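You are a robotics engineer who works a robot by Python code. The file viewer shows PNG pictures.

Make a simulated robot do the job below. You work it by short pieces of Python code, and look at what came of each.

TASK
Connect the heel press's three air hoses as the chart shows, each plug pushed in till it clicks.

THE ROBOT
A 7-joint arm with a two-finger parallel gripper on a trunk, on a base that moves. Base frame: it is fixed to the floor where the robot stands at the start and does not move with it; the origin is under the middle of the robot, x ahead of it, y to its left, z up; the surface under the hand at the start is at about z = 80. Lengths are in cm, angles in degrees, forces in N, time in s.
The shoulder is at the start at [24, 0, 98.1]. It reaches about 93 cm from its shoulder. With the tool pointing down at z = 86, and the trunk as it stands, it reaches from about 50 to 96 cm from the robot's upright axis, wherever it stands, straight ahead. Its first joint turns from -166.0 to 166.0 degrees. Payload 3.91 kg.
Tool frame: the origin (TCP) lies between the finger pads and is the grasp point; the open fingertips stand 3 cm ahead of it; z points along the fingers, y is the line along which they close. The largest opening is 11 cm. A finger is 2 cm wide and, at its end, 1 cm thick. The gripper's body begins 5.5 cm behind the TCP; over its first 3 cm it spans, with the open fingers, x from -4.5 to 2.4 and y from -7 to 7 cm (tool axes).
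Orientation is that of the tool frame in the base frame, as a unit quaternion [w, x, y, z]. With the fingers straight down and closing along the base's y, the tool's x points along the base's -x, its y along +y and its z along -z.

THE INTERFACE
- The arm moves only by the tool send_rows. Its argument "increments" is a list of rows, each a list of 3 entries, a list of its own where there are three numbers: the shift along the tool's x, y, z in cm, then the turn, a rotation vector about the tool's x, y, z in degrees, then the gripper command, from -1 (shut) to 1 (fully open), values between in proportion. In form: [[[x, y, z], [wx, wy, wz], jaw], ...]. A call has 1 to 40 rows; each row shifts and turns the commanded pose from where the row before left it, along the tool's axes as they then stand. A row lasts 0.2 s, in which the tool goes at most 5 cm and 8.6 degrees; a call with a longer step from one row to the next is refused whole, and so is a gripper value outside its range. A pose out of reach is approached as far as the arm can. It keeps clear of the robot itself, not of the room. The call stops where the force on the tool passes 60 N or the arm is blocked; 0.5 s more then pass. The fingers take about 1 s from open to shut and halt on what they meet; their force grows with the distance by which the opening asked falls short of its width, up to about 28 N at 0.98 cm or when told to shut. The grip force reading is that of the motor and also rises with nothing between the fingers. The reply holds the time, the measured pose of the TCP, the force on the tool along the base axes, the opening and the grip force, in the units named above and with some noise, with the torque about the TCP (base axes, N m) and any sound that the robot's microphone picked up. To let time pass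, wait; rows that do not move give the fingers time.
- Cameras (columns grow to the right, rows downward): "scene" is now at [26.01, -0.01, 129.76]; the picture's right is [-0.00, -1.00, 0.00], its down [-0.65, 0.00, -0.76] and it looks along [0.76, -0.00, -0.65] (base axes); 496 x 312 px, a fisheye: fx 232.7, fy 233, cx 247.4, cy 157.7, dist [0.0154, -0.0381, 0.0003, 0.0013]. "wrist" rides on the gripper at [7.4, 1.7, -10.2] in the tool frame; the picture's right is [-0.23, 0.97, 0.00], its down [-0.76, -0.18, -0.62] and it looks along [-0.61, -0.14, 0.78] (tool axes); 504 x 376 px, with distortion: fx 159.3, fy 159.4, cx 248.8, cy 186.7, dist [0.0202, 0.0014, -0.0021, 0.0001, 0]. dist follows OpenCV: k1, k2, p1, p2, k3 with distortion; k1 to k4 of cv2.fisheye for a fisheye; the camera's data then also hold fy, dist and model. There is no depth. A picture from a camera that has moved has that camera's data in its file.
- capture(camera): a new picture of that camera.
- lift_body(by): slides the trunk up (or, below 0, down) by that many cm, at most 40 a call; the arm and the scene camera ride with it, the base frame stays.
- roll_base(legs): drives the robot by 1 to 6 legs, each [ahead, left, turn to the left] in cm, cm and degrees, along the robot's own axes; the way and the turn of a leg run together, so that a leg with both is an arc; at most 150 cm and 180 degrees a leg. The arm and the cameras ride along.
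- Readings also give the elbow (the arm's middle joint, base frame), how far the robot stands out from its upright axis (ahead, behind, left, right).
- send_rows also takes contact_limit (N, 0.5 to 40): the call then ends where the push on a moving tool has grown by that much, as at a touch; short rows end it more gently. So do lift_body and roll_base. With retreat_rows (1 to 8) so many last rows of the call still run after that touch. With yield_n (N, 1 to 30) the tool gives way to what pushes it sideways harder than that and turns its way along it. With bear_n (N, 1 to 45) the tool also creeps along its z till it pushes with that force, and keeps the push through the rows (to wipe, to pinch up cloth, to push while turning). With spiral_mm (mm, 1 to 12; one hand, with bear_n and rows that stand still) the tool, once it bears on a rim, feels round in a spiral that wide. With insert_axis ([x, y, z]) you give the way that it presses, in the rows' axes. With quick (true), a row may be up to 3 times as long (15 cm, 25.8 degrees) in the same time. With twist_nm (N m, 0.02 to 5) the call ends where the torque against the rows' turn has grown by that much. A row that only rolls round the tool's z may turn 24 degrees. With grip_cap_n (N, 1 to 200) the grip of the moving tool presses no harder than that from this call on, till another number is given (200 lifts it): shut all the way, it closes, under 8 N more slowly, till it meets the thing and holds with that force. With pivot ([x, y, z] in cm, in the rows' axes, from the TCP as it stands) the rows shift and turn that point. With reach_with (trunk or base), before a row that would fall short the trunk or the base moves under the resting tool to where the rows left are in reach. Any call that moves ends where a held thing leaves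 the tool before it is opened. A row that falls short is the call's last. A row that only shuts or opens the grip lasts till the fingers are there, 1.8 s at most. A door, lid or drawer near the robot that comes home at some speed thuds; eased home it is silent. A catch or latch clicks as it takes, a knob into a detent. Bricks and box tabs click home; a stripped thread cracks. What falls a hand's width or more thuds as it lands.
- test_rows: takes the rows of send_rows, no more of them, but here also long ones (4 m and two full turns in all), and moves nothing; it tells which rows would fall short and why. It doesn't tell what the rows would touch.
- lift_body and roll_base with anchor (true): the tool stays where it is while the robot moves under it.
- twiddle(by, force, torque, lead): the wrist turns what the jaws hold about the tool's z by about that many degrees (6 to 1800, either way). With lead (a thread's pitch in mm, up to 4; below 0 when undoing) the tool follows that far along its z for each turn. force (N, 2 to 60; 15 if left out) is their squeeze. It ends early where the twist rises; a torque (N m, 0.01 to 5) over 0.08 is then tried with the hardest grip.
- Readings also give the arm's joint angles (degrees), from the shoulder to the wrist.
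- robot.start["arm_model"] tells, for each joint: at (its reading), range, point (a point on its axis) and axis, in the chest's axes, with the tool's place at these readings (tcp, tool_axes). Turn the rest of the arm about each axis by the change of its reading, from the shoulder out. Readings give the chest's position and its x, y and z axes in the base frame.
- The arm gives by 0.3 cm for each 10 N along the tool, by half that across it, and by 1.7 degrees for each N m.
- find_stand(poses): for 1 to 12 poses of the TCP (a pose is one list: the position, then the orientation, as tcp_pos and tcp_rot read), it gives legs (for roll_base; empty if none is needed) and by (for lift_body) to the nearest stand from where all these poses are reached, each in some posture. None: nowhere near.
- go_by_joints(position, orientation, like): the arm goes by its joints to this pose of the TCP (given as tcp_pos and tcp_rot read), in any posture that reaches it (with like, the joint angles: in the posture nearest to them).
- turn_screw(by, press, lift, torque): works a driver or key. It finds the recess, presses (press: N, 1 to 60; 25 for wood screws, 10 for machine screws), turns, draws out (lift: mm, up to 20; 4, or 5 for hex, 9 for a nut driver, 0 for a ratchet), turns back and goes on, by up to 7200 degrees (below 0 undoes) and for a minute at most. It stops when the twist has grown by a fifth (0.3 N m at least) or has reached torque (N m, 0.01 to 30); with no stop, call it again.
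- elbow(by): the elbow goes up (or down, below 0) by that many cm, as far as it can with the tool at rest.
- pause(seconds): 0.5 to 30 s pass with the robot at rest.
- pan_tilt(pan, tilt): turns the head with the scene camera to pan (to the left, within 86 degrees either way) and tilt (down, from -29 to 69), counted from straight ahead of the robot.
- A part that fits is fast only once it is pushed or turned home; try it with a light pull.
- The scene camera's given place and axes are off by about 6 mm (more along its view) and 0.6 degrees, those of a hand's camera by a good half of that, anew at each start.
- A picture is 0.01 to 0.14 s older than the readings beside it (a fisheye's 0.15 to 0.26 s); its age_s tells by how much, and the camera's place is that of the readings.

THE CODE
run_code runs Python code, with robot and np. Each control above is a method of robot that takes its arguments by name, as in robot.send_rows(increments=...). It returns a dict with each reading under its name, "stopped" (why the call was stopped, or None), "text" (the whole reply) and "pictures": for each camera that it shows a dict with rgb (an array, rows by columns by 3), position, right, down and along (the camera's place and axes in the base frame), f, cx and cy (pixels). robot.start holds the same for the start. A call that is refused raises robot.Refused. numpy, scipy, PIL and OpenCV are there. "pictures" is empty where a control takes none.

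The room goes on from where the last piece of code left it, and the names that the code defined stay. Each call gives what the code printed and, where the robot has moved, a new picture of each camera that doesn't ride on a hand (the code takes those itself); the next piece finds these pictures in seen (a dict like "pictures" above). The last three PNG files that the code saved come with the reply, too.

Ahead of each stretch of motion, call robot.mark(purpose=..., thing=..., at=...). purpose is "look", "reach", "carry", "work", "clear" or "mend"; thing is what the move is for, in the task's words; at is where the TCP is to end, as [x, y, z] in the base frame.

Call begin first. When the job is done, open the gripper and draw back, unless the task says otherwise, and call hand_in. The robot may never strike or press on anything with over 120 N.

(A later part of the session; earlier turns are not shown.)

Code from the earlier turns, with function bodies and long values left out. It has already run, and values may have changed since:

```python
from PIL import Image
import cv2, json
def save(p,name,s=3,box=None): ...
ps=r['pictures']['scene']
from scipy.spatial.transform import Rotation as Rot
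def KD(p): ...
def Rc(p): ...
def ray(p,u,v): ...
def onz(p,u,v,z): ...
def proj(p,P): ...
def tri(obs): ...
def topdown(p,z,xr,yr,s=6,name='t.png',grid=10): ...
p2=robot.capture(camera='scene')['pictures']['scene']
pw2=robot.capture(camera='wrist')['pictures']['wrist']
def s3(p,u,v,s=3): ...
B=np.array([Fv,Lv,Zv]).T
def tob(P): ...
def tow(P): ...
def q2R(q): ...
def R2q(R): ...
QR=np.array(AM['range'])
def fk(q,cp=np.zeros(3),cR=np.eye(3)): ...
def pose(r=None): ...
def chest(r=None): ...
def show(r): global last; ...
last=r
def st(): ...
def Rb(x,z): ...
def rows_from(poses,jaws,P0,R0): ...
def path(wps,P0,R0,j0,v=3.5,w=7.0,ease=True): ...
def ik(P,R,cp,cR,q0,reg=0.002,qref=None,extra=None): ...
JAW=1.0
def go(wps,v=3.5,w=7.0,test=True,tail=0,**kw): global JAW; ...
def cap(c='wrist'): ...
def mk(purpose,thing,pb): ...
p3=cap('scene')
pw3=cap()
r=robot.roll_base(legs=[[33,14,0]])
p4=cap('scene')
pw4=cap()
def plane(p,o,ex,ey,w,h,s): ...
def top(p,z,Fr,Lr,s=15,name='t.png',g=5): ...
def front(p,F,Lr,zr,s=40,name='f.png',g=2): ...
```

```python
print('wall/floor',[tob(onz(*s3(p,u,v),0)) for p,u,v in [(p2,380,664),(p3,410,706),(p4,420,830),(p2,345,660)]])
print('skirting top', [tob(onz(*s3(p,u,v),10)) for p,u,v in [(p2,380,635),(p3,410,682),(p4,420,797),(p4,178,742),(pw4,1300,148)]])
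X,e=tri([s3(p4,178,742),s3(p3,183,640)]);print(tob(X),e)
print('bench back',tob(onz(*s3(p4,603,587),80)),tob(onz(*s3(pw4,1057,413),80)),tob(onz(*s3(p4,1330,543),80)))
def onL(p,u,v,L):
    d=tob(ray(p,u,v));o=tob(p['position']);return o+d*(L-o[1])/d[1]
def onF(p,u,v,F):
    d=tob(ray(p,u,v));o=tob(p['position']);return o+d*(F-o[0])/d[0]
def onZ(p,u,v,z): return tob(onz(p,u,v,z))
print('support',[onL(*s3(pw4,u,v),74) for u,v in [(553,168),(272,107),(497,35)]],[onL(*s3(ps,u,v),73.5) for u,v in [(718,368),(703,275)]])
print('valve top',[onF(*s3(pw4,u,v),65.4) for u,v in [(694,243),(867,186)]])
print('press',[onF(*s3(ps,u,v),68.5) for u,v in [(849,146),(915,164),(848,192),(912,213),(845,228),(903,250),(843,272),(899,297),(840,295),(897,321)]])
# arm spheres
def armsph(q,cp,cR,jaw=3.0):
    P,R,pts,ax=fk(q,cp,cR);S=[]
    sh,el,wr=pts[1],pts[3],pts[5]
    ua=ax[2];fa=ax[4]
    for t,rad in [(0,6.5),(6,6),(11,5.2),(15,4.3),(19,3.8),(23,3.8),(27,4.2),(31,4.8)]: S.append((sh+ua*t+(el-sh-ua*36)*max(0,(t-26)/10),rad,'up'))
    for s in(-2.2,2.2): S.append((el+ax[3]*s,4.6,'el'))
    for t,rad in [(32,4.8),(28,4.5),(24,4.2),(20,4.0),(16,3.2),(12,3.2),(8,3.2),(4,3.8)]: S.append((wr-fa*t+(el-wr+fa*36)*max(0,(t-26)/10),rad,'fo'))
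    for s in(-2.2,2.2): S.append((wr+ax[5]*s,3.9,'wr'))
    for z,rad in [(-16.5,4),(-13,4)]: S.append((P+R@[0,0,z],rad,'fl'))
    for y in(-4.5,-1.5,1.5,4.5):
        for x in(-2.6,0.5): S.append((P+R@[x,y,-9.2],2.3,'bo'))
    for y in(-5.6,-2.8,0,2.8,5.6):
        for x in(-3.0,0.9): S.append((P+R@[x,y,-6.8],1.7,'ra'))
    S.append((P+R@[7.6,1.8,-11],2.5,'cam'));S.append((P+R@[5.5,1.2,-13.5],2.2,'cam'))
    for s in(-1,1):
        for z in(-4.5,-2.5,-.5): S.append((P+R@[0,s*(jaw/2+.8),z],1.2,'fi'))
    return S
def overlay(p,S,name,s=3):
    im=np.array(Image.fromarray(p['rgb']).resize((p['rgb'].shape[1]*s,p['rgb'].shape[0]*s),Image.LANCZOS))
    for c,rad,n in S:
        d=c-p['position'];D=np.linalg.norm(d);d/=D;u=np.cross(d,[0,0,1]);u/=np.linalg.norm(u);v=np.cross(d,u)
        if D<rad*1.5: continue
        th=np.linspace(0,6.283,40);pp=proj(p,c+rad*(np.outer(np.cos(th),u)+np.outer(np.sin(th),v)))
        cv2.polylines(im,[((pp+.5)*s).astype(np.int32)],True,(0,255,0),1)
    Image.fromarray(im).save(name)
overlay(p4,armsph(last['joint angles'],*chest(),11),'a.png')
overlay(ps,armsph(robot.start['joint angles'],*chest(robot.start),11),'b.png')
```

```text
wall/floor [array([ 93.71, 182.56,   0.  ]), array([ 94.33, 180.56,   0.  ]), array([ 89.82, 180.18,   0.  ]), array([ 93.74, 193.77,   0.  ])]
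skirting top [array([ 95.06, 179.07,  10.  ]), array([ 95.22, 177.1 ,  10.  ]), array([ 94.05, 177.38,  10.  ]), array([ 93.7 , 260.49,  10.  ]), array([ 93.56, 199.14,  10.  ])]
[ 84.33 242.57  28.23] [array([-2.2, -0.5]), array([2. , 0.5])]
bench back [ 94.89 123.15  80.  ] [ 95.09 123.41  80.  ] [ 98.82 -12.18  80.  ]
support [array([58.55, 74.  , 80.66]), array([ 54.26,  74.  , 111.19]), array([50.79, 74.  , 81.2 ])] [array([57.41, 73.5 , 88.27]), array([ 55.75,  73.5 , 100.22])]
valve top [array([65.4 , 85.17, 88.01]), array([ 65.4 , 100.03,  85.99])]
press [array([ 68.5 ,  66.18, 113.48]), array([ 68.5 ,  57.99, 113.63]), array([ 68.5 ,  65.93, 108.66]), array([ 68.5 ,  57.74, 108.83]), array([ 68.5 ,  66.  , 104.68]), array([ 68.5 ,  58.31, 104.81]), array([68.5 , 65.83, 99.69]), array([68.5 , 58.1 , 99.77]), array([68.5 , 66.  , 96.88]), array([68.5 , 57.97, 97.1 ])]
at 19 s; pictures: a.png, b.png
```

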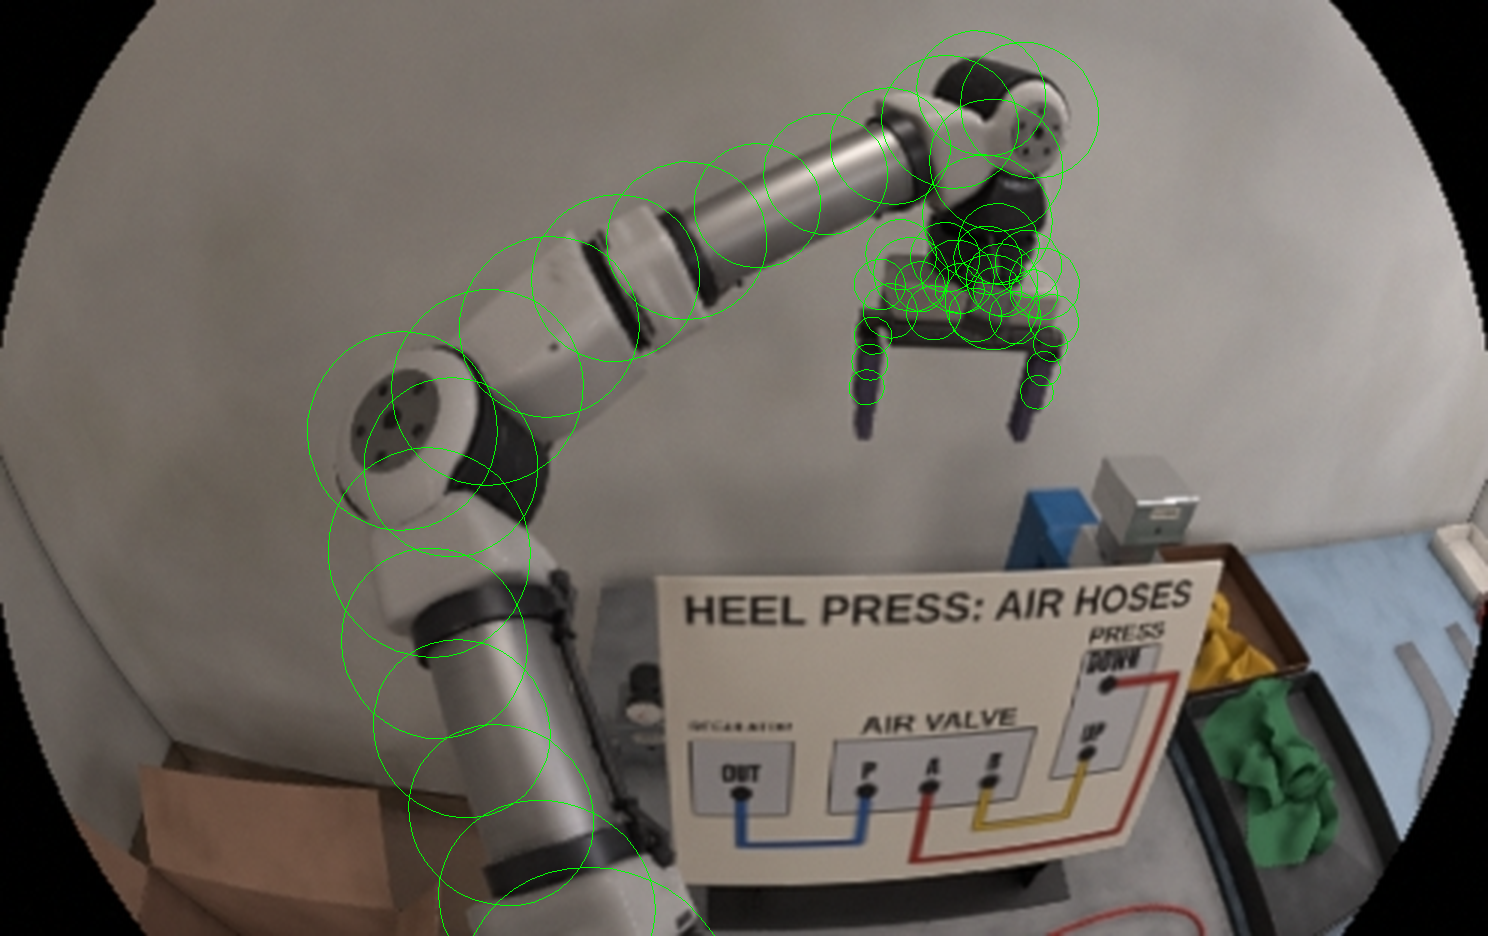

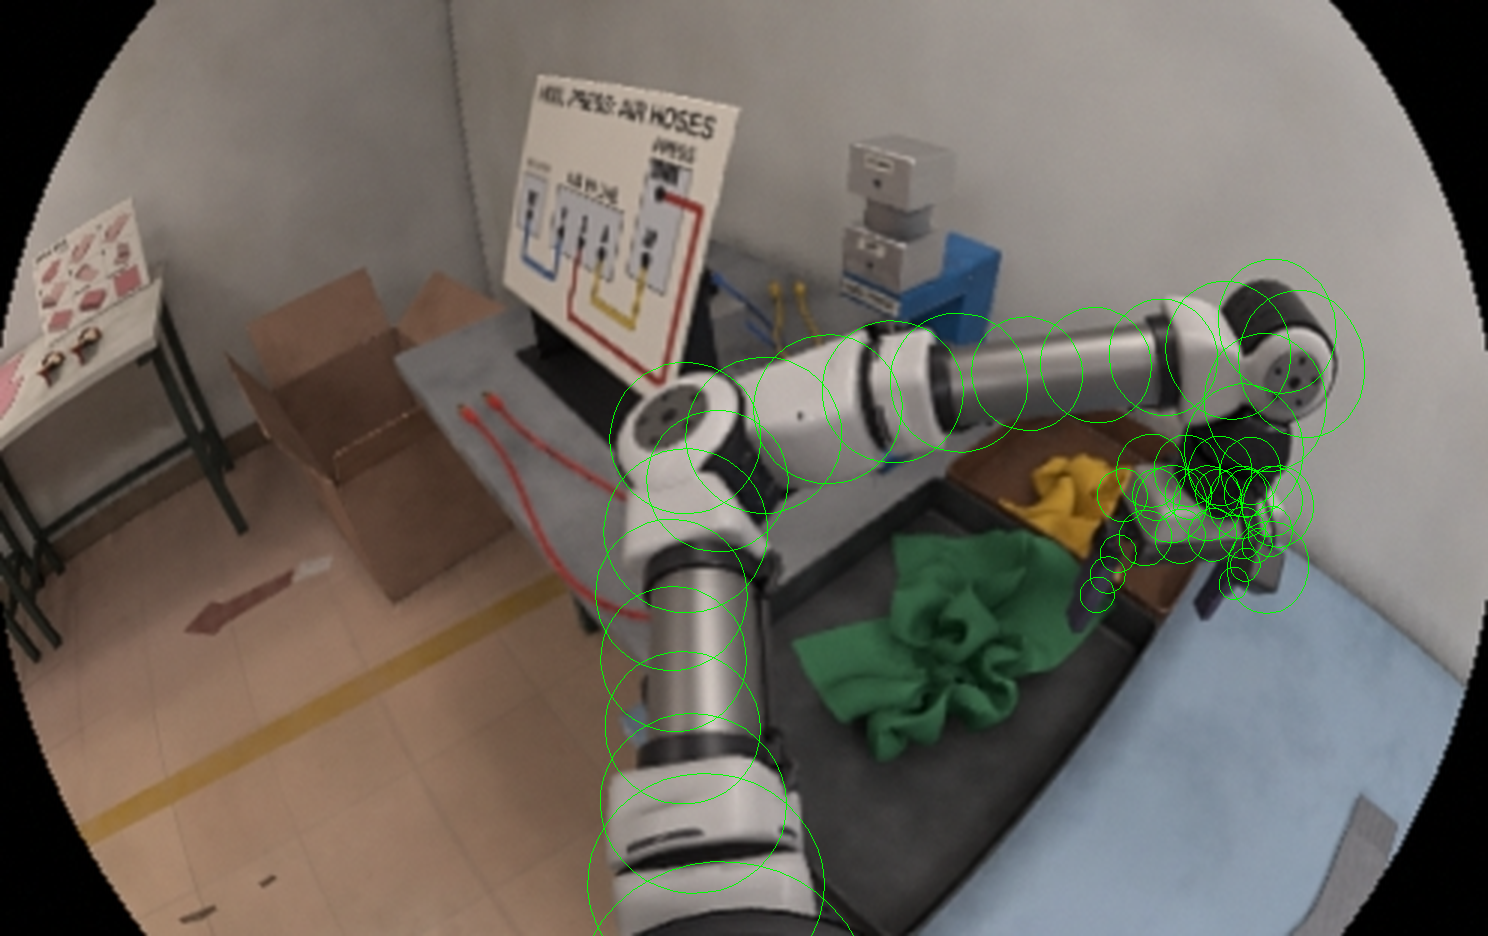

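```python
def sd_box(C,lo,hi):
    c=(np.array(lo)+hi)/2;h=(np.array(hi)-np.array(lo))/2;q=np.abs(C-c)-h
    return np.linalg.norm(np.maximum(q,0),axis=1)+np.minimum(q.max(1),0)
def sd_prism(C,poly,L0,L1):
    poly=np.array(poly,float);p=C[:,[0,2]];d=np.full(len(C),1e9);ins=np.ones(len(C),bool)
    for i in range(len(poly)):
        a_,b_=poly[i],poly[(i+1)%len(poly)];e=b_-a_;t=np.clip((p-a_)@e/(e@e),0,1)
        d=np.minimum(d,np.linalg.norm(p-a_-t[:,None]*e,axis=1));ins&=(e[0]*(p[:,1]-a_[1])-e[1]*(p[:,0]-a_[0]))>=0
    d=np.where(ins,-d,d);dl=np.abs(C[:,1]-(L0+L1)/2)-(L1-L0)/2
    return np.hypot(np.maximum(d,0),np.maximum(dl,0))+np.minimum(np.maximum(d,dl),0)
SUP=[(50.5,80),(58.7,80),(54.3,111.5),(46.5,92)]
OBS=dict(chart=lambda C:sd_prism(C,[(45.3,91),(46.4,90.7),(56.1,118.6),(55,119)],67,108.9),
 supR=lambda C:sd_prism(C,SUP,73.3,74.4),supL=lambda C:sd_prism(C,SUP,101.3,102.4),
 valve=lambda C:sd_box(C,[65.3,84.8,70],[71.7,100.2,87]),sol=lambda C:sd_box(C,[66.3,89.8,70],[71,94.8,91.5]),
 reg=lambda C:sd_box(C,[65.3,108,70],[71.7,116.8,87.5]),knob=lambda C:sd_box(C,[64.8,110.5,87],[71,115.5,94]),
 pblk=lambda C:sd_box(C,[68.4,57.8,96.5],[76.8,66.3,114]),pfr=lambda C:sd_box(C,[76,57.8,96.5],[92,66.3,100.5]),pcol=lambda C:sd_box(C,[82,57.5,80],[92,66.3,100.5]),
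 pram=lambda C:sd_box(C,[69,58.5,80],[76,65.5,97]),pbase=lambda C:sd_box(C,[65.3,53,70],[92.5,70.5,82]),
 wall=lambda C:96-C[:,0],table=lambda C:sd_box(C,[30,50,76],[95,122,80]),tray=lambda C:sd_box(C,[27,-60,70],[96,50,86]))
def clear(q,cp,cR,jaw=3.0,only=None):
    S=[s for s in armsph(q,cp,cR,jaw) if (only is None and s[2]!='fi') or (only and s[2] in only)]
    C=tob(np.array([s[0] for s in S]));rad=np.array([s[1] for s in S]);best=(1e9,)
    for k,f in OBS.items():
        d=f(C)-rad;i=d.argmin()
        if d[i]<best[0]: best=(round(float(d[i]),1),S[i][2],k)
    return best
ARM=('up','el','fo','wr');HAND=('fl','bo','ra','cam')
def stand(F,L,h,z=116.6):
    hh=np.radians(h);cR=B@Rot.from_euler('z',hh).as_matrix()
    return tow([F,L,z])+cR@[13.7,0,0],cR
def tcp_for(g,R,off=2.5): return tow(g)-R[:,2]*off
def ikj3(P,R,cp,cR,j3,q0):
    q0=np.array(q0,float);q0[2]=j3
    return ik(P,R,cp,cR,q0,reg=1e-4,extra=lambda q,pts:[0.5*(q[2]-j3)])
def Rplug(d,pitch=0,roll=0):
    "tool for a plug pointing along d (bench); pitch>0: hand leans back over the hose; roll>0: hand leans to the plug's left"
    d=np.array(d,float);d/=np.linalg.norm(d);l=np.cross([0,0,1],d);l/=np.linalg.norm(l);up=np.cross(d,l)
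    u=up*np.cos(np.radians(roll))+l*np.sin(np.radians(roll))
    z=-(u*np.cos(np.radians(pitch))-d*np.sin(np.radians(pitch)))
    return Rb(-d,z)
keys=dict(yg=([87.3,96.5,80.7],Rplug([.65,.76,0],0,15)),B=([61,88,83.5],Rplug([1,0,0])),P=([61,97,83.5],Rplug([1,0,0])),OUT=([61,113,83.5],Rplug([1,0,0])),UP=([64,62.3,101.7],Rplug([1,0,0],0,80)),DOWN=([64,62.3,110.7],Rplug([1,0,0])),bg=([79.3,107.5,80.7],Rplug([.2,1,0])))
for sd in [(-2,103.6,0),(6,104,0),(6,112,20)]:
    cp,cR=stand(*sd);print('STAND',sd)
    for k,(g,R) in keys.items():
        out=[];q=[-30,100,70,80,70,90,100]
        for j3 in (60,75,90,105,120,135,145):
            q,e=ikj3(tcp_for(g,R),R,cp,cR,j3,q)
            out.append('%d:%s'%(j3,clear(q,cp,cR,only=ARM)[0] if e<.3 else '-'))
        print(' ',k,out,'hand',clear(q,cp,cR,only=HAND))
```

```text
STAND (-2, 103.6, 0)
  yg ['60:0.5', '75:3.0', '90:5.6', '105:5.4', '120:3.3', '135:1.2', '145:1.0'] hand (2.8, 'ra', 'wall')
  B ['60:-', '75:-', '90:-1.5', '105:0.2', '120:-1.3', '135:-0.4', '145:-'] hand (-0.0, 'ra', 'sol')
  P ['60:-', '75:-', '90:-0.5', '105:1.1', '120:-1.0', '135:-1.5', '145:-'] hand (-0.1, 'ra', 'sol')
  OUT ['60:-', '75:-', '90:3.7', '105:3.6', '120:3.6', '135:3.7', '145:-'] hand (-1.9, 'bo', 'knob')
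  UP ['60:-4.2', '75:-4.0', '90:-0.4', '105:-', '120:-', '135:-', '145:-'] hand (-4.0, 'ra', 'pblk')
  DOWN ['60:-', '75:-2.2', '90:3.5', '105:9.1', '120:-', '135:-', '145:-'] hand (3.2, 'ra', 'pblk')
  bg ['60:0.8', '75:3.4', '90:7.0', '105:8.2', '120:8.8', '135:6.2', '145:5.0'] hand (1.5, 'ra', 'reg')
STAND (6, 104, 0)
  yg ['60:-3.5', '75:-0.9', '90:4.6', '105:7.6', '120:7.2', '135:5.5', '145:5.5'] hand (2.8, 'ra', 'wall')
  B ['60:-', '75:-', '90:-0.9', '105:2.6', '120:2.6', '135:-', '145:-'] hand (0.1, 'bo', 'sol')
  P ['60:-', '75:-', '90:-', '105:1.5', '120:1.9', '135:-', '145:-'] hand (0.0, 'cam', 'supL')
  OUT ['60:-', '75:-', '90:-', '105:3.6', '120:3.5', '135:-', '145:-'] hand (-1.4, 'bo', 'knob')
  UP ['60:-4.9', '75:-3.6', '90:1.3', '105:4.8', '120:3.6', '135:4.8', '145:-'] hand (-0.8, 'cam', 'supR')
  DOWN ['60:-', '75:-1.6', '90:4.7', '105:-', '120:-', '135:-', '145:-'] hand (2.6, 'ra', 'pblk')
  bg ['60:-', '75:0.5', '90:5.6', '105:8.3', '120:8.7', '135:8.8', '145:8.9'] hand (1.5, 'ra', 'reg')
STAND (6, 112, 20)
  yg ['60:-1.3', '75:2.2', '90:6.2', '105:7.4', '120:7.4', '135:7.4', '145:7.6'] hand (2.8, 'ra', 'wall')
  B ['60:-', '75:1.0', '90:2.6', '105:2.7', '120:2.7', '135:2.6', '145:-'] hand (0.5, 'ra', 'sol')
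  P ['60:-', '75:-', '90:1.8', '105:1.6', '120:1.6', '135:1.7', '145:-'] hand (-0.0, 'ra', 'sol')
  OUT ['60:-', '75:-', '90:-', '105:3.6', '120:3.7', '135:-', '145:-'] hand (-1.5, 'bo', 'knob')
  UP ['60:-0.8', '75:0.4', '90:5.7', '105:6.0', '120:5.0', '135:3.9', '145:3.1'] hand (-0.8, 'cam', 'supR')
  DOWN ['60:-2.5', '75:-1.9', '90:0.3', '105:2.8', '120:5.2', '135:7.3', '145:8.7'] hand (3.6, 'cam', 'chart')
  bg ['60:0.7', '75:3.6', '90:6.7', '105:8.4', '120:8.4', '135:8.5', '145:8.6'] hand (1.5, 'ra', 'reg')
at 19 s; pictures: none, as the robot has not moved
```

```python
for nm,P in dict(sq=[-0.4,55.6,25],sq2=[-0.4,123.6,25],rnd=[-0.4,89.6,25],rnd0=[-0.4,89.6,5],sq0=[-0.4,55.6,5]).items(): print(nm,proj(pw2,tow(P))*2,proj(pw3,tow(P))*2)
print('legs',onZ(*s3(p2,605,846),0),onZ(*s3(p2,912,838),0),onZ(*s3(pw2,703,228,2),0))
print('box',onZ(*s3(pw2,866,202,2),0),onZ(*s3(pw2,930,0,2),0),onZ(*s3(ps,395,600),0),onZ(*s3(ps,515,527),0),onZ(*s3(p2,416,800),0))
for k,o in dict(flapF=[s3(p2,300,900),s3(ps,335,457)],flapF2=[s3(p2,300,900),s3(ps,340,487)],rimR=[s3(p2,335,690),s3(p3,372,748)]).items():
    X,e=tri(o);print(k,tob(X),e)
save(ps,'a.png',9,(65,80,185,210))
```

```text
sq [[451.26  45.13]] [[348.6 -88.3]]
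sq2 [[ 922.61 -142.54]] [[ 727.29 -271.26]]
rnd [[654.86 -30.99]] [[ 518.61 -165.22]]
rnd0 [[617.92   3.66]] [[ 512.01 -120.11]]
sq0 [[461.24  60.11]] [[373.86 -60.62]]
legs [ 50.26 116.76   0.  ] [51.3  55.67  0.  ] [ 51.51 116.61   0.  ]
box [ 55.73 160.55   0.  ] [ 15.69 154.49   0.  ] [ 13.59 156.15   0.  ] [ 52.12 159.98   0.  ] [ 56.22 159.92   0.  ]
flapF [ 13.84 145.85  51.59] [array([-0.8, -4.3]), array([-1.7,  2.4])]
flapF2 [ 14.09 151.06  42.34] [array([0.3, 1. ]), array([ 0.4, -0.6])]
rimR [ 55.95 161.8   39.1 ] [array([-0.,  0.]), array([0., 0.])]
at 19 s; pictures: a.png
```

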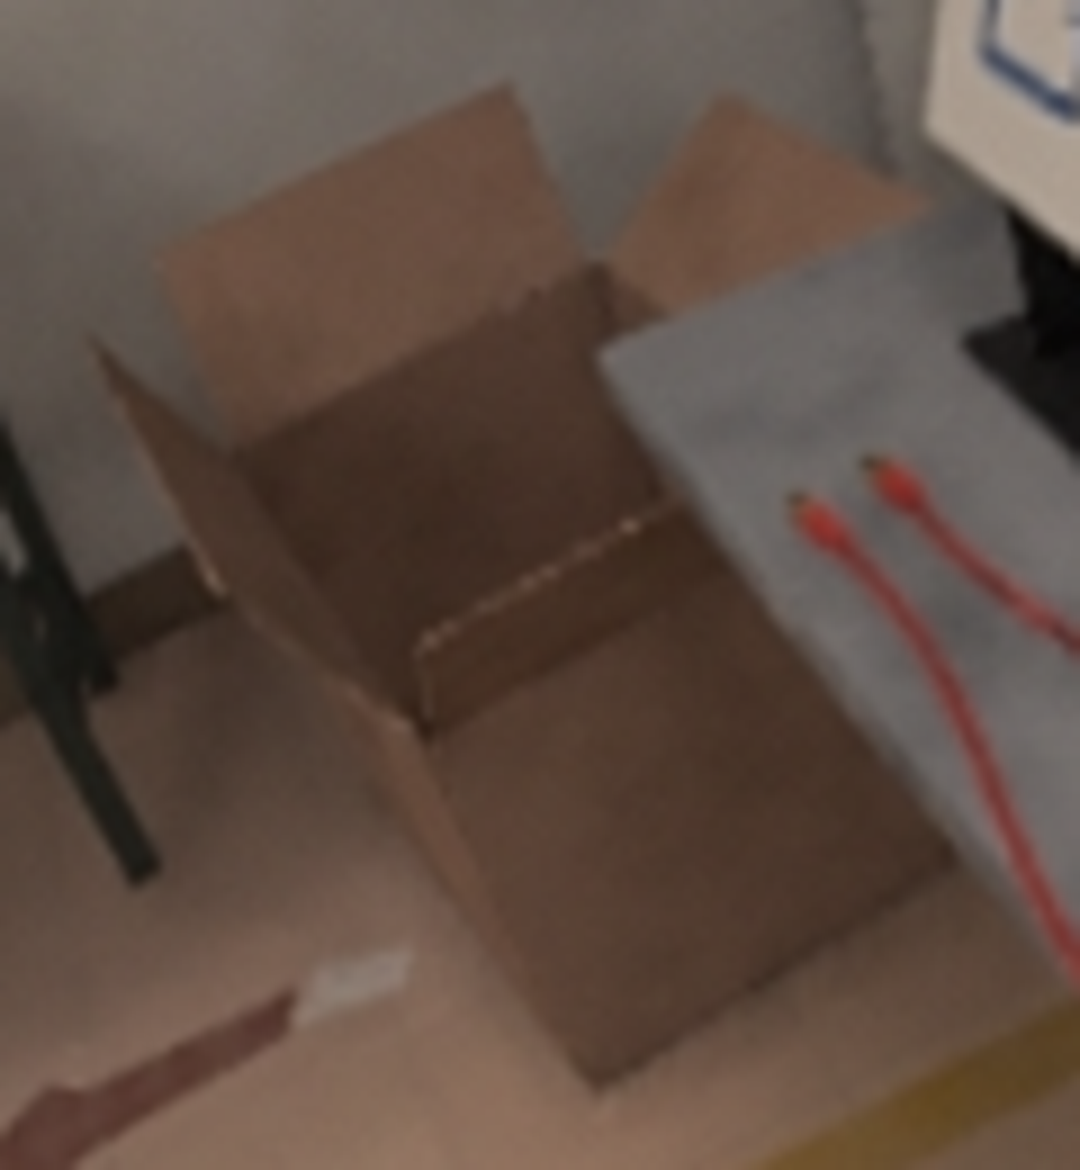

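```python
mk('reach','yellow air hose',[74.8,120,126.5])
r=robot.roll_base(legs=[[9.6,6.1,20.3]]); show(r)
r=robot.pan_tilt(pan=-35,tilt=50); last=r
p5=cap('scene'); save(p5,'s.png',3); pw5=cap(); save(pw5,'w.png',3)
```

```text
t 21.3 stop None | tcp(b) [ 75.14 120.71 126.52] | x [-0.93 -0.34 -0.1 ] z [ 0.09  0.04 -1.  ] | F(b) [ 0.71 -0.72  0.3 ] T(b) [0.01 0.02 0.04] | grip 10.98 0.2
   q [-33.6, 112.6, 63.5, 94.7, 69.0, 110.8, 110.1] elbow(b) [ 50.64 143.64 132.04] chest(b) [ 19.19 115.78 116.58] base [89.3, 66.11, -30.1]
at 23 s; pictures: scene, s.png, w.png
```

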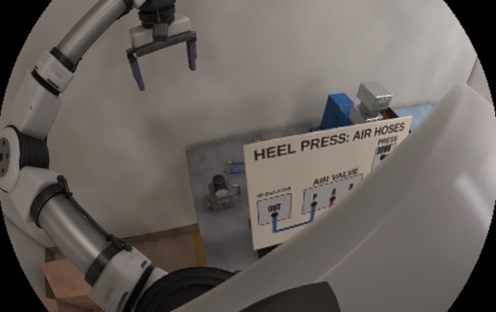

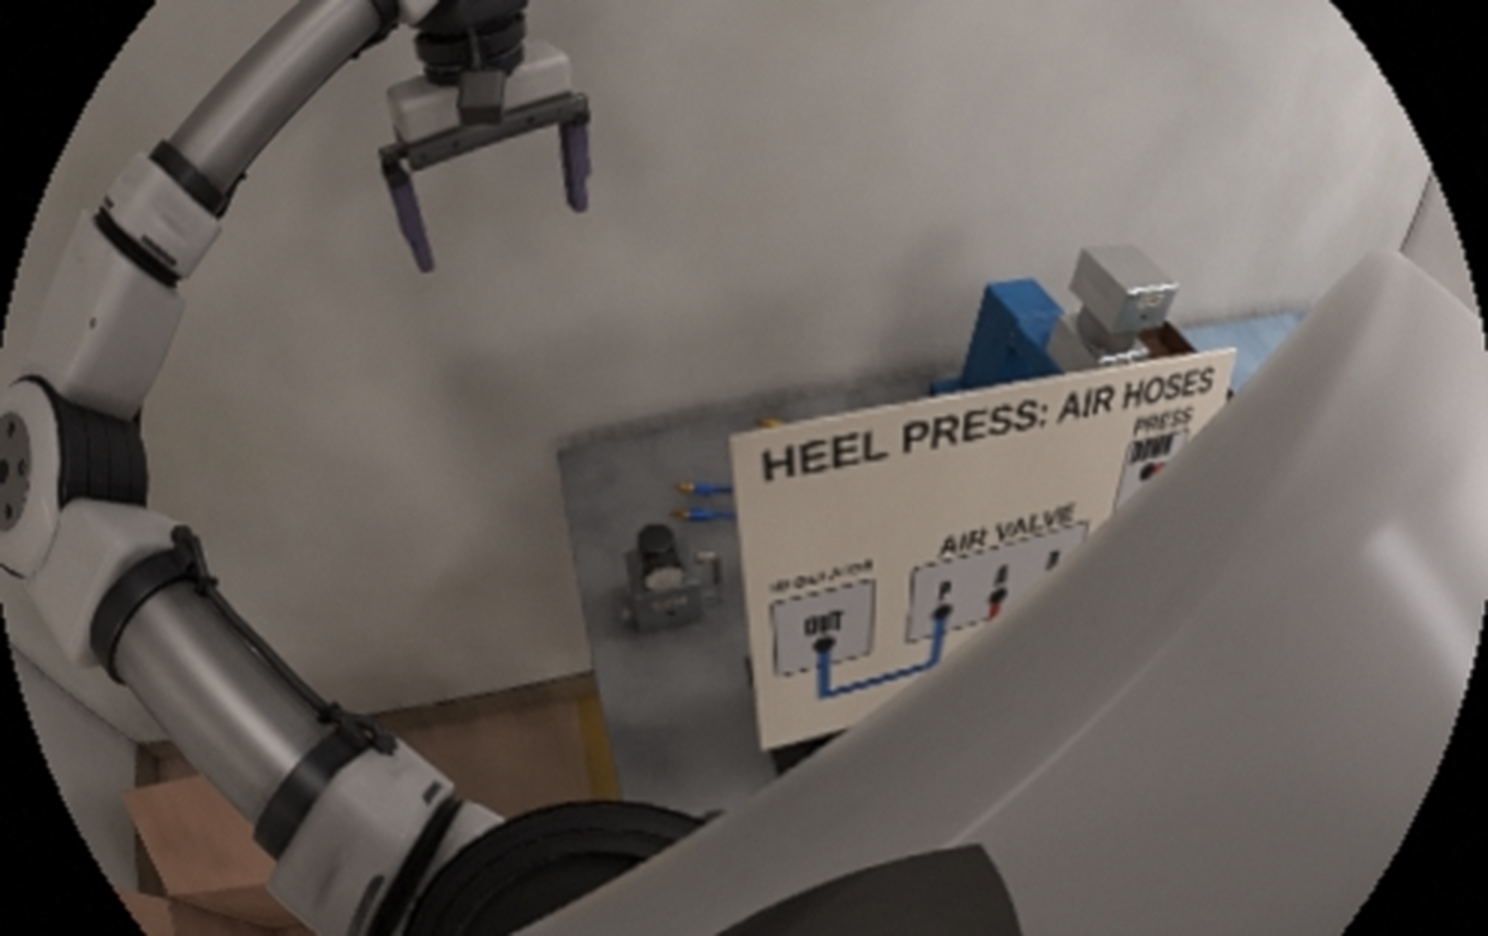

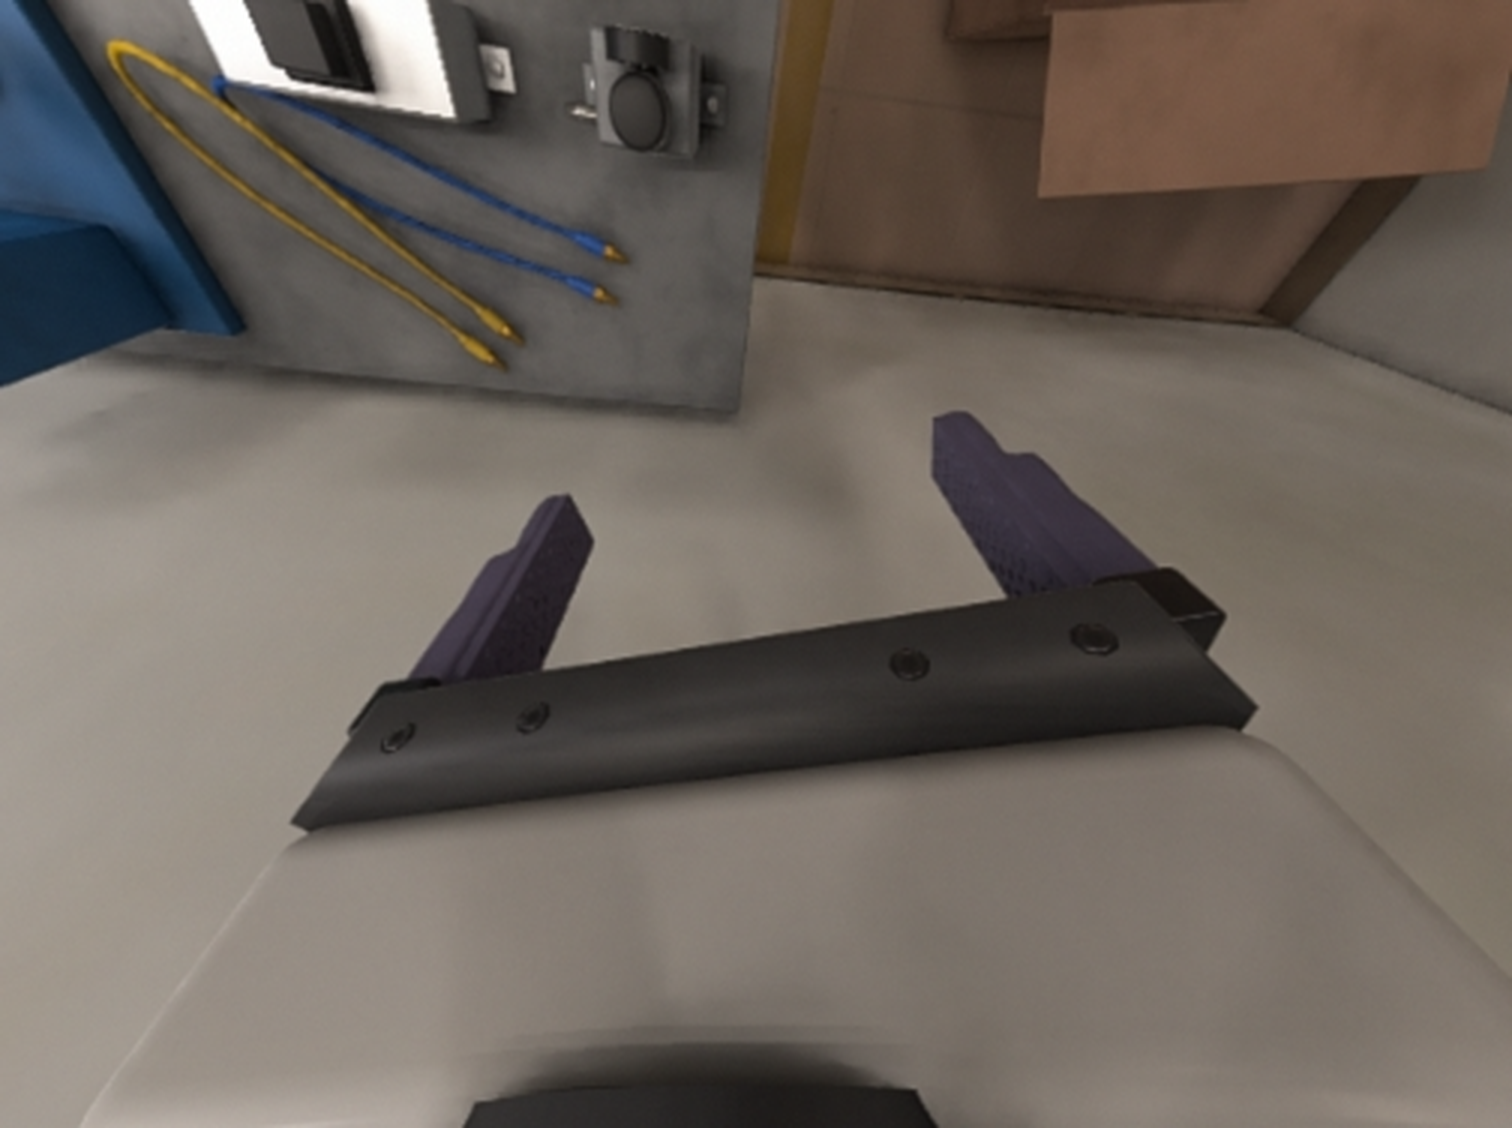

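```python
for k,o in dict(y1=[s3(pw4,838,409),s3(pw5,497,324)],y2=[s3(pw4,821,436),s3(pw5,479,351)],b1=[s3(pw4,945,315),s3(pw5,607,250),s3(p5,688,514)],b2=[s3(pw4,932,354),s3(pw5,595,293),s3(p5,693,488)],
  corner=[s3(pw4,1057,413),s3(pw5,738,413),s3(p5,558,452)],vBL=[s3(pw4,872,268),s3(pw5,455,120)],vBR=[s3(pw4,712,314),s3(pw5,222,78)],knob=[s3(pw4,1074,195),s3(pw5,636,112),s3(p5,655,538)],sol=[s3(pw4,816,278),s3(pw5,328,76)],tab=[s3(pw4,879,192),s3(pw5,510,47)],pb=[s3(pw4,653,486),s3(pw5,245,330)],TL=[s3(p5,731,436),s3(p4,657,576),s3(pw3,941,418,2)]).items():
    X,e=tri(o); print(k,tob(X),e)
def sim(poses,q,cp,cR,jaw=3.0,pr=True):
    out=[]
    for P,R in poses:
        for it in range(4):
            p,Rr,pts,ax=fk(q,cp,cR)
            J=np.vstack([np.cross(ax,p-pts).T,ax.T*20]);e=np.r_[P-p,20*Rot.from_matrix(R@Rr.T).as_rotvec()]
            Wi=np.ones(7)
            for k in range(3):
                dq=np.degrees(Wi*(J.T@np.linalg.solve((J*Wi)@J.T+1e-2*np.eye(6),e)))
                bad=((q+dq>QR[:,1]-3)&(dq>0))|((q+dq<QR[:,0]+3)&(dq<0))
                if not (bad&(Wi>0)).any(): break
                Wi[bad]=0
            q=q+dq
        out.append((q,clear(q,cp,cR,jaw,ARM),clear(q,cp,cR,jaw,HAND),np.linalg.norm(e)))
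    if pr:
        for i,o in enumerate(out):
            if i%3==0 or i==len(out)-1: print(i,tob(poses[i][0]),np.round(o[0]),o[1],o[2],'err %.1f'%o[3])
        print('min',min(o[1] for o in out),min(o[2] for o in out))
    return out
def dry(wps,v=3.5,w=7.0,jaw=3.0):
    rows,poses=path(wps,*pose(),JAW,v,w)
    o=sim(poses,np.array(last['joint angles']),*chest(),jaw)
    print(len(rows),'rows;',robot.test_rows(increments=rows[:40])['text']); return o
Ry=Rplug([.65,.76,0],5,15)
gy=np.array([87.3,96.5,80.7])
o=dry([([77,108,112],Rplug([.8,.6,0],5,5),None),(tob(tcp_for(gy,Ry,12)),Ry,None),(tob(tcp_for(gy,Ry,2.5)),Ry,None)])
```

```text
y1 [87.25 96.43 80.36] [array([ 0. , -0.2]), array([-0.1,  0.3])]
y2 [90.3  93.9  80.55] [array([ 0. , -0.2]), array([-0.1,  0.3])]
b1 [ 78.91 108.57  81.19] [array([ 0.2, -0.6]), array([-0.6,  0.8]), array([-0.3,  0.2])]
b2 [ 82.66 107.19  81.34] [array([-0.2, -0.6]), array([-0.3,  0.3]), array([-0.4, -0.2])]
corner [ 94.58 123.15  79.99] [array([-0.5, -1.1]), array([-0.3,  0.3]), array([-0.7, -0.7])]
vBL [70.8  99.86 87.72] [array([ 0.1, -0.6]), array([-0.1,  0.8])]
vBR [70.98 85.11 87.68] [array([ 0. , -0.5]), array([0. , 0.8])]
knob [ 68.42 113.36  92.68] [array([ 0.1, -0.9]), array([-0.8,  0.8]), array([-0.5,  0. ])]
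sol [69.38 94.51 91.88] [array([-0.,  0.]), array([-0. , -0.1])]
tab [ 66.75 102.26  80.34] [array([ 0.3, -1.3]), array([-0.2,  1.5])]
pb [91.62 70.46 80.71] [array([ 0.1, -1.3]), array([-0.4,  1.6])]
TL [ 55.28 108.72 119.32] [array([ 0.2, -1.3]), array([-0.5,  1.3]), array([-0.1,  0.2])]
0 [ 75.16 119.86 125.67] [-33. 112.  64.  96.  69. 110. 108.] (17.0, 'wr', 'wall') (14.9, 'ra', 'wall') err 0.0
3 [ 75.83 113.2  118.75] [-27. 109.  71. 102.  72. 101.  91.] (16.5, 'wr', 'wall') (12.8, 'cam', 'chart') err 0.0
6 [ 77.27 107.15 110.74] [-20. 105.  80. 105.  79.  91.  76.] (15.5, 'wr', 'wall') (10.4, 'cam', 'chart') err 0.0
9 [ 80.32 101.65 102.29] [-13.  99.  89. 102.  89.  82.  66.] (13.6, 'wr', 'wall') (9.3, 'ra', 'wall') err 0.0
12 [83.93 97.92 93.31] [ -6.  92.  97.  95. 100.  73.  60.] (11.2, 'wr', 'wall') (6.0, 'ra', 'wall') err 0.0
15 [86.38 96.78 84.3 ] [ -1.  85. 103.  85. 106.  66.  61.] (8.9, 'wr', 'wall') (3.6, 'ra', 'wall') err 0.0
16 [86.67 96.75 83.11] [ -1.  84. 103.  84. 107.  65.  62.] (8.6, 'wr', 'wall') (3.3, 'ra', 'wall') err 0.0
min (8.6, 'wr', 'wall') (3.3, 'ra', 'wall')
17 rows; every row is in reach
at 23 s; pictures: scene
```

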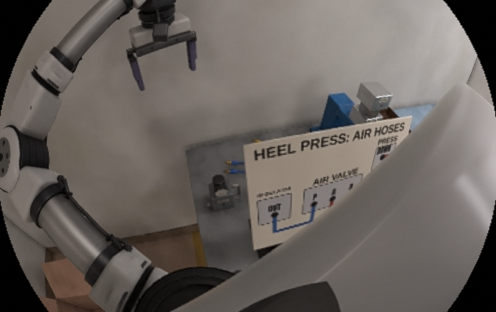

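```python
def drawbox(p,P,R,boxes,s,crop):
    im=np.array(Image.fromarray(p['rgb']).crop(crop).resize(((crop[2]-crop[0])*s,(crop[3]-crop[1])*s),Image.LANCZOS))
    for lo,hi in boxes:
        c=np.array([[x,y,z] for x in(lo[0],hi[0]) for y in(lo[1],hi[1]) for z in(lo[2],hi[2])])
        uv=(proj(p,P+c@R.T)+.5-crop[:2])*s
        for i in range(8):
            for k in(1,2,4):
                if not i&k: cv2.line(im,tuple(uv[i].astype(int)),tuple(uv[i|k].astype(int)),(0,255,0),1)
    return im
bx=[((-4.5,-7,-8.5),(2.4,7,-5.5)),((-1,5.5,-2),(1,6.5,3)),((-1,-6.5,-2),(1,-5.5,3))]
i1=drawbox(ps,*pose(robot.start),bx,10,(350,130,440,215))
i2=drawbox(p5,*pose(),bx,10,(115,5,205,90))
Image.fromarray(np.hstack([i1,i2])).save('a.png')
front(p5,65.3,(106,122),(78,96),50,'f.png')
save(p5,'b.png',20,(200,168,248,216))
```

```text
at 23 s; pictures: a.png, f.png, b.png
```

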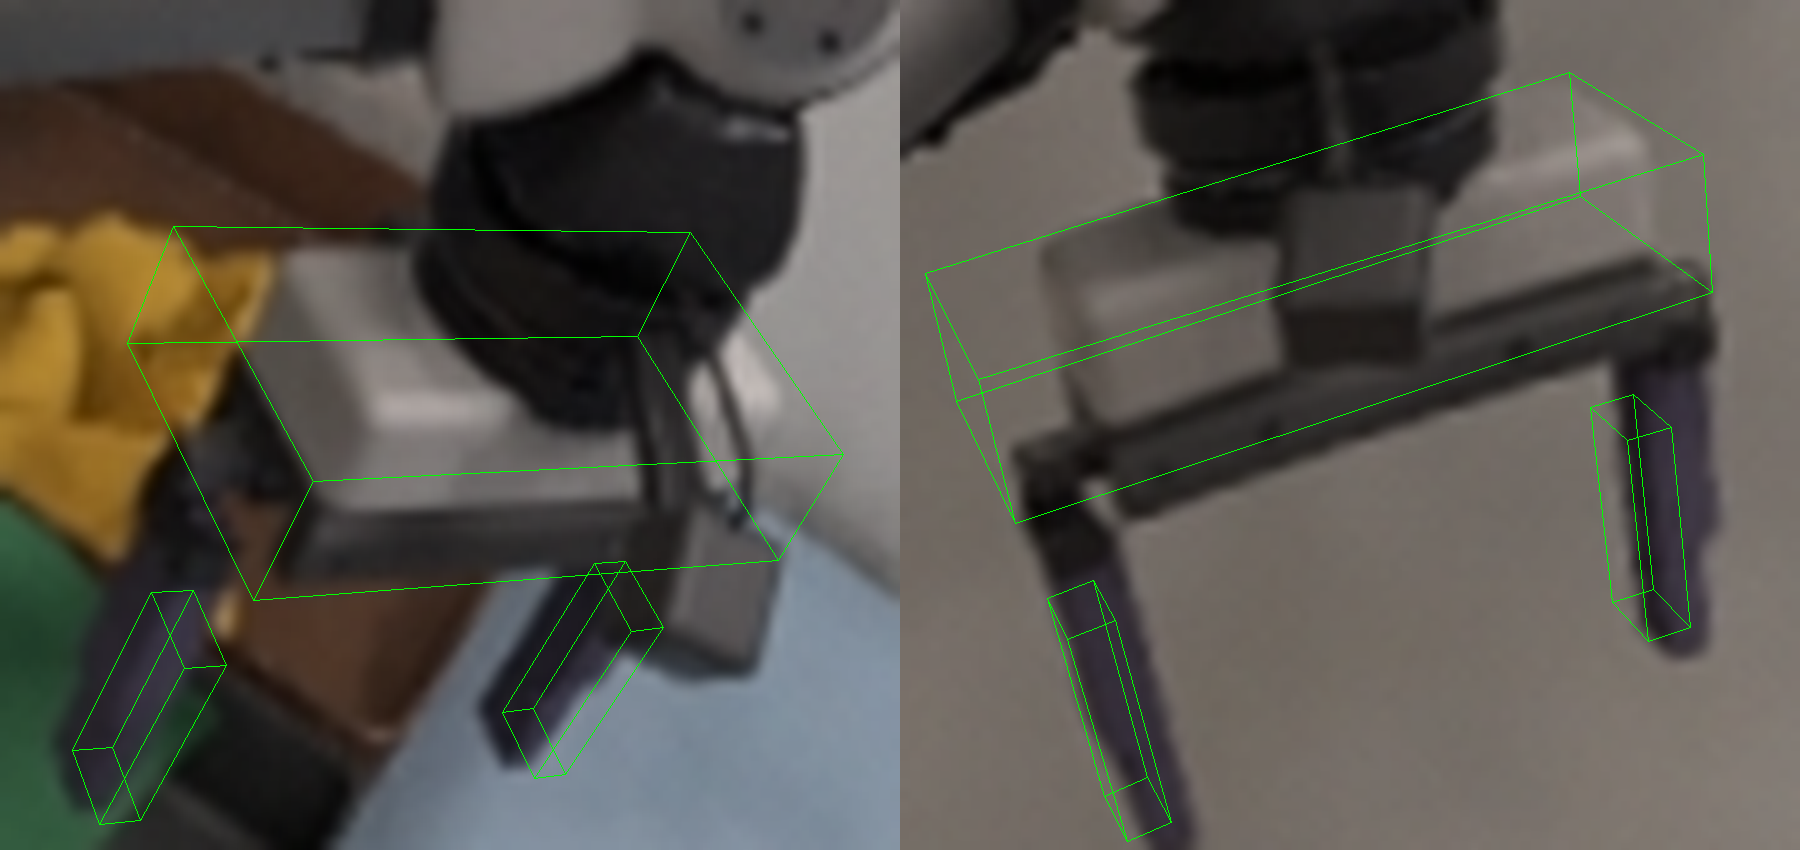

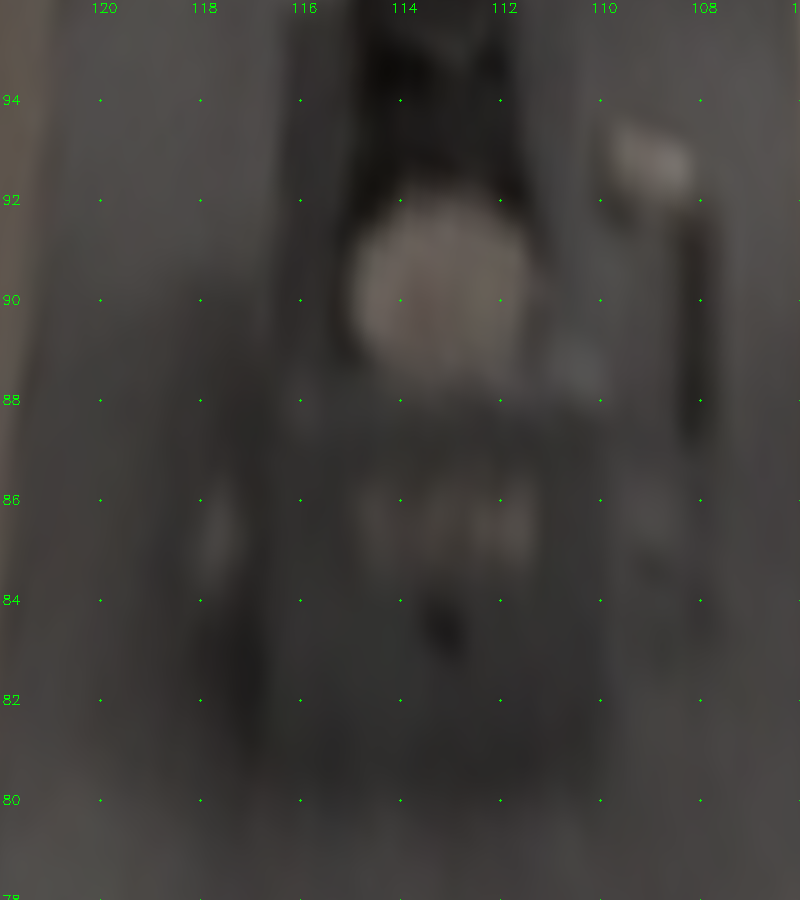

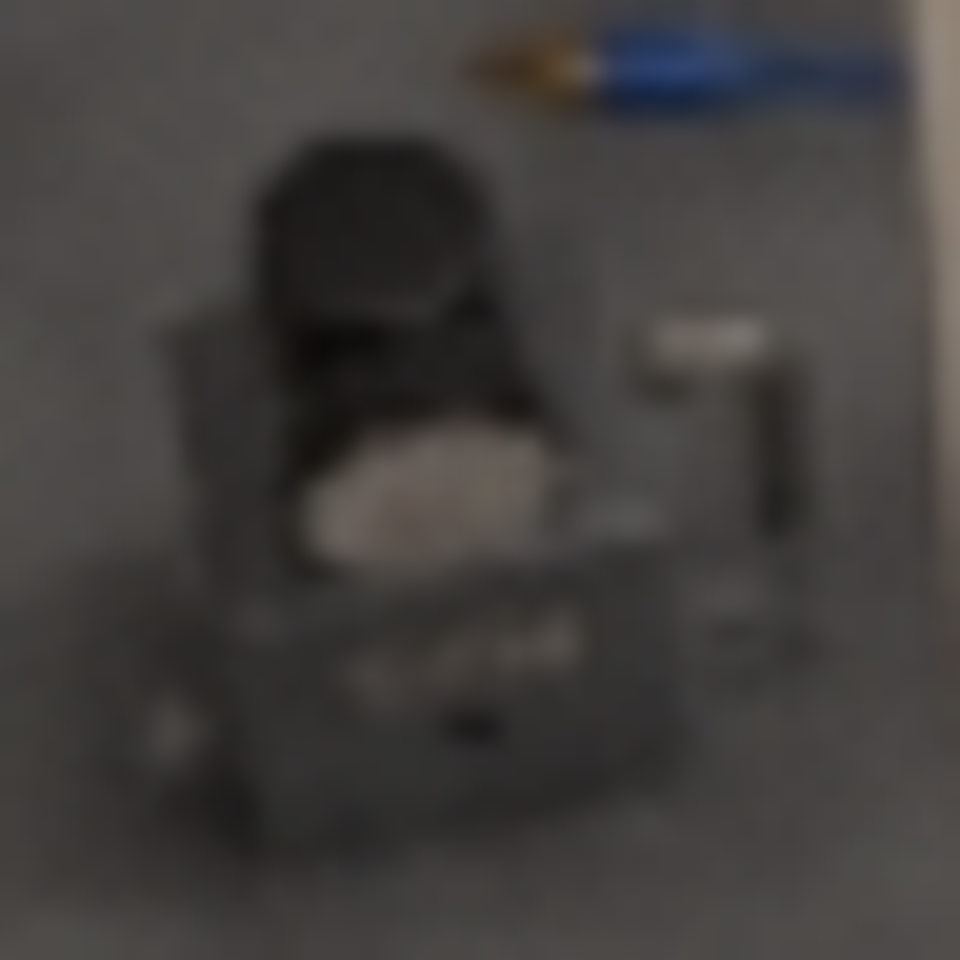

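```python
_bp=[]
for y in np.linspace(-5.4,5.4,7):
    for x in(-4.5,2.4):
        for z in(-5.5,-7.5,-9.7): _bp.append((x,y,z))
for x in np.linspace(-4.5,2.4,5):
    for y in(-5.4,5.4):
        for z in(-5.5,-9.7): _bp.append((x,y,z))
def armsph(q,cp,cR,jaw=3.0):
    P,R,pts,ax=fk(q,cp,cR);S=[]
    sh,el,wr=pts[1],pts[3],pts[5]
    ua=ax[2];fa=ax[4]
    for t,rad in [(0,6.5),(6,6),(11,5.2),(15,4.3),(19,3.6),(23,3.6),(27,4.2),(31,4.6)]: S.append((sh+ua*t+(el-sh-ua*36)*max(0,(t-26)/10),rad,'up'))
    for s in(-2.2,2.2): S.append((el+ax[3]*s,4.6,'el'))
    for t,rad in [(32,4.7),(28,4.5),(24,4.2),(20,3.9),(17,3.3),(14,2.8),(11,2.8),(8,3.0),(4,3.6)]: S.append((wr-fa*t+(el-wr+fa*36)*max(0,(t-26)/10),rad,'fo'))
    for s in(-2.0,2.0): S.append((wr+ax[5]*s,3.5,'wr'))
    for z,rad in [(-16.5,3.8),(-13,3.6)]: S.append((P+R@[0,0,z],rad,'fl'))
    for b in _bp: S.append((P+R@b,0.0,'bo'))
    S.append((P+R@[8.0,1.8,-11],2.0,'cam'));S.append((P+R@[5.5,1.2,-13.5],1.5,'cam'))
    for s in(-1,1):
        for z in(-4.5,-2.5,-.5): S.append((P+R@[0,s*(jaw/2+.8),z],1.2,'fi'))
    return S
OBS['valve']=lambda C:sd_box(C,[65.3,84.9,70],[71.2,100.1,87.7]);OBS['sol']=lambda C:sd_box(C,[66.2,90,70],[70,94.7,91.9]);OBS['knob']=lambda C:sd_box(C,[65.3,111.3,87],[70.6,115.4,92.8]);OBS['wall']=lambda C:95.5-C[:,0]
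def jw(w): return w/11*2-1
gy=np.array([87.25,96.43,80.7]); dy=np.array([.64,.77,0])
Ry=Rplug(dy,10,0)
wps=[([77,108,112],Rplug([.8,.6,0],6,0),jw(6)),(tob(tcp_for(gy,Ry,9.5)),Ry,jw(3.2))]
o=dry(wps)
mk('reach','yellow air hose plug',tob(tcp_for(gy,Ry,2.5)))
r=go(wps)
pw6=cap(); r6=last; save(pw6,'w.png',3)
```

```text
0 [ 75.16 119.93 125.69] [-33. 112.  64.  95.  69. 110. 108.] (17.1, 'wr', 'wall') (14.7, 'bo', 'wall') err 0.0
3 [ 75.77 113.67 119.07] [-27. 110.  72. 101.  72. 103.  92.] (16.3, 'wr', 'wall') (13.3, 'cam', 'chart') err 0.0
6 [ 77.08 107.7  111.58] [-18. 108.  81. 102.  77.  96.  78.] (14.8, 'wr', 'wall') (11.0, 'cam', 'chart') err 0.0
9 [ 79.4  102.5  103.83] [ -9. 103.  90.  97.  84.  91.  69.] (12.7, 'wr', 'wall') (9.7, 'bo', 'wall') err 0.0
12 [83.06 97.91 95.82] [ 2. 97. 98. 86. 91. 86. 65.] (9.3, 'wr', 'wall') (6.0, 'bo', 'wall') err 0.0
15 [86.2  95.16 90.06] [ 10.  92. 102.  74.  94.  83.  65.] (6.3, 'wr', 'wall') (2.9, 'bo', 'wall') err 0.0
min (6.3, 'wr', 'wall') (2.9, 'bo', 'wall')
16 rows; every row is in reach
t 26.8 stop None | tcp(b) [86.15 94.89 90.16] | x [-0.63 -0.76 -0.17] z [ 0.11  0.13 -0.98] | F(b) [-0.06 -0.08  0.2 ] T(b) [ 0.02 -0.04  0.  ] | grip 3.34 0.2
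   q [9.8, 92.0, 102.3, 74.2, 94.1, 82.6, 64.7] elbow(b) [ 65.02 122.22 117.04] chest(b) [ 19.2  115.82 116.58] base [89.32, 66.11, -30.1]
   >> joints allow a turn about the tool's z of: [100.0, -240.0]
at 27 s; pictures: scene, w.png
```

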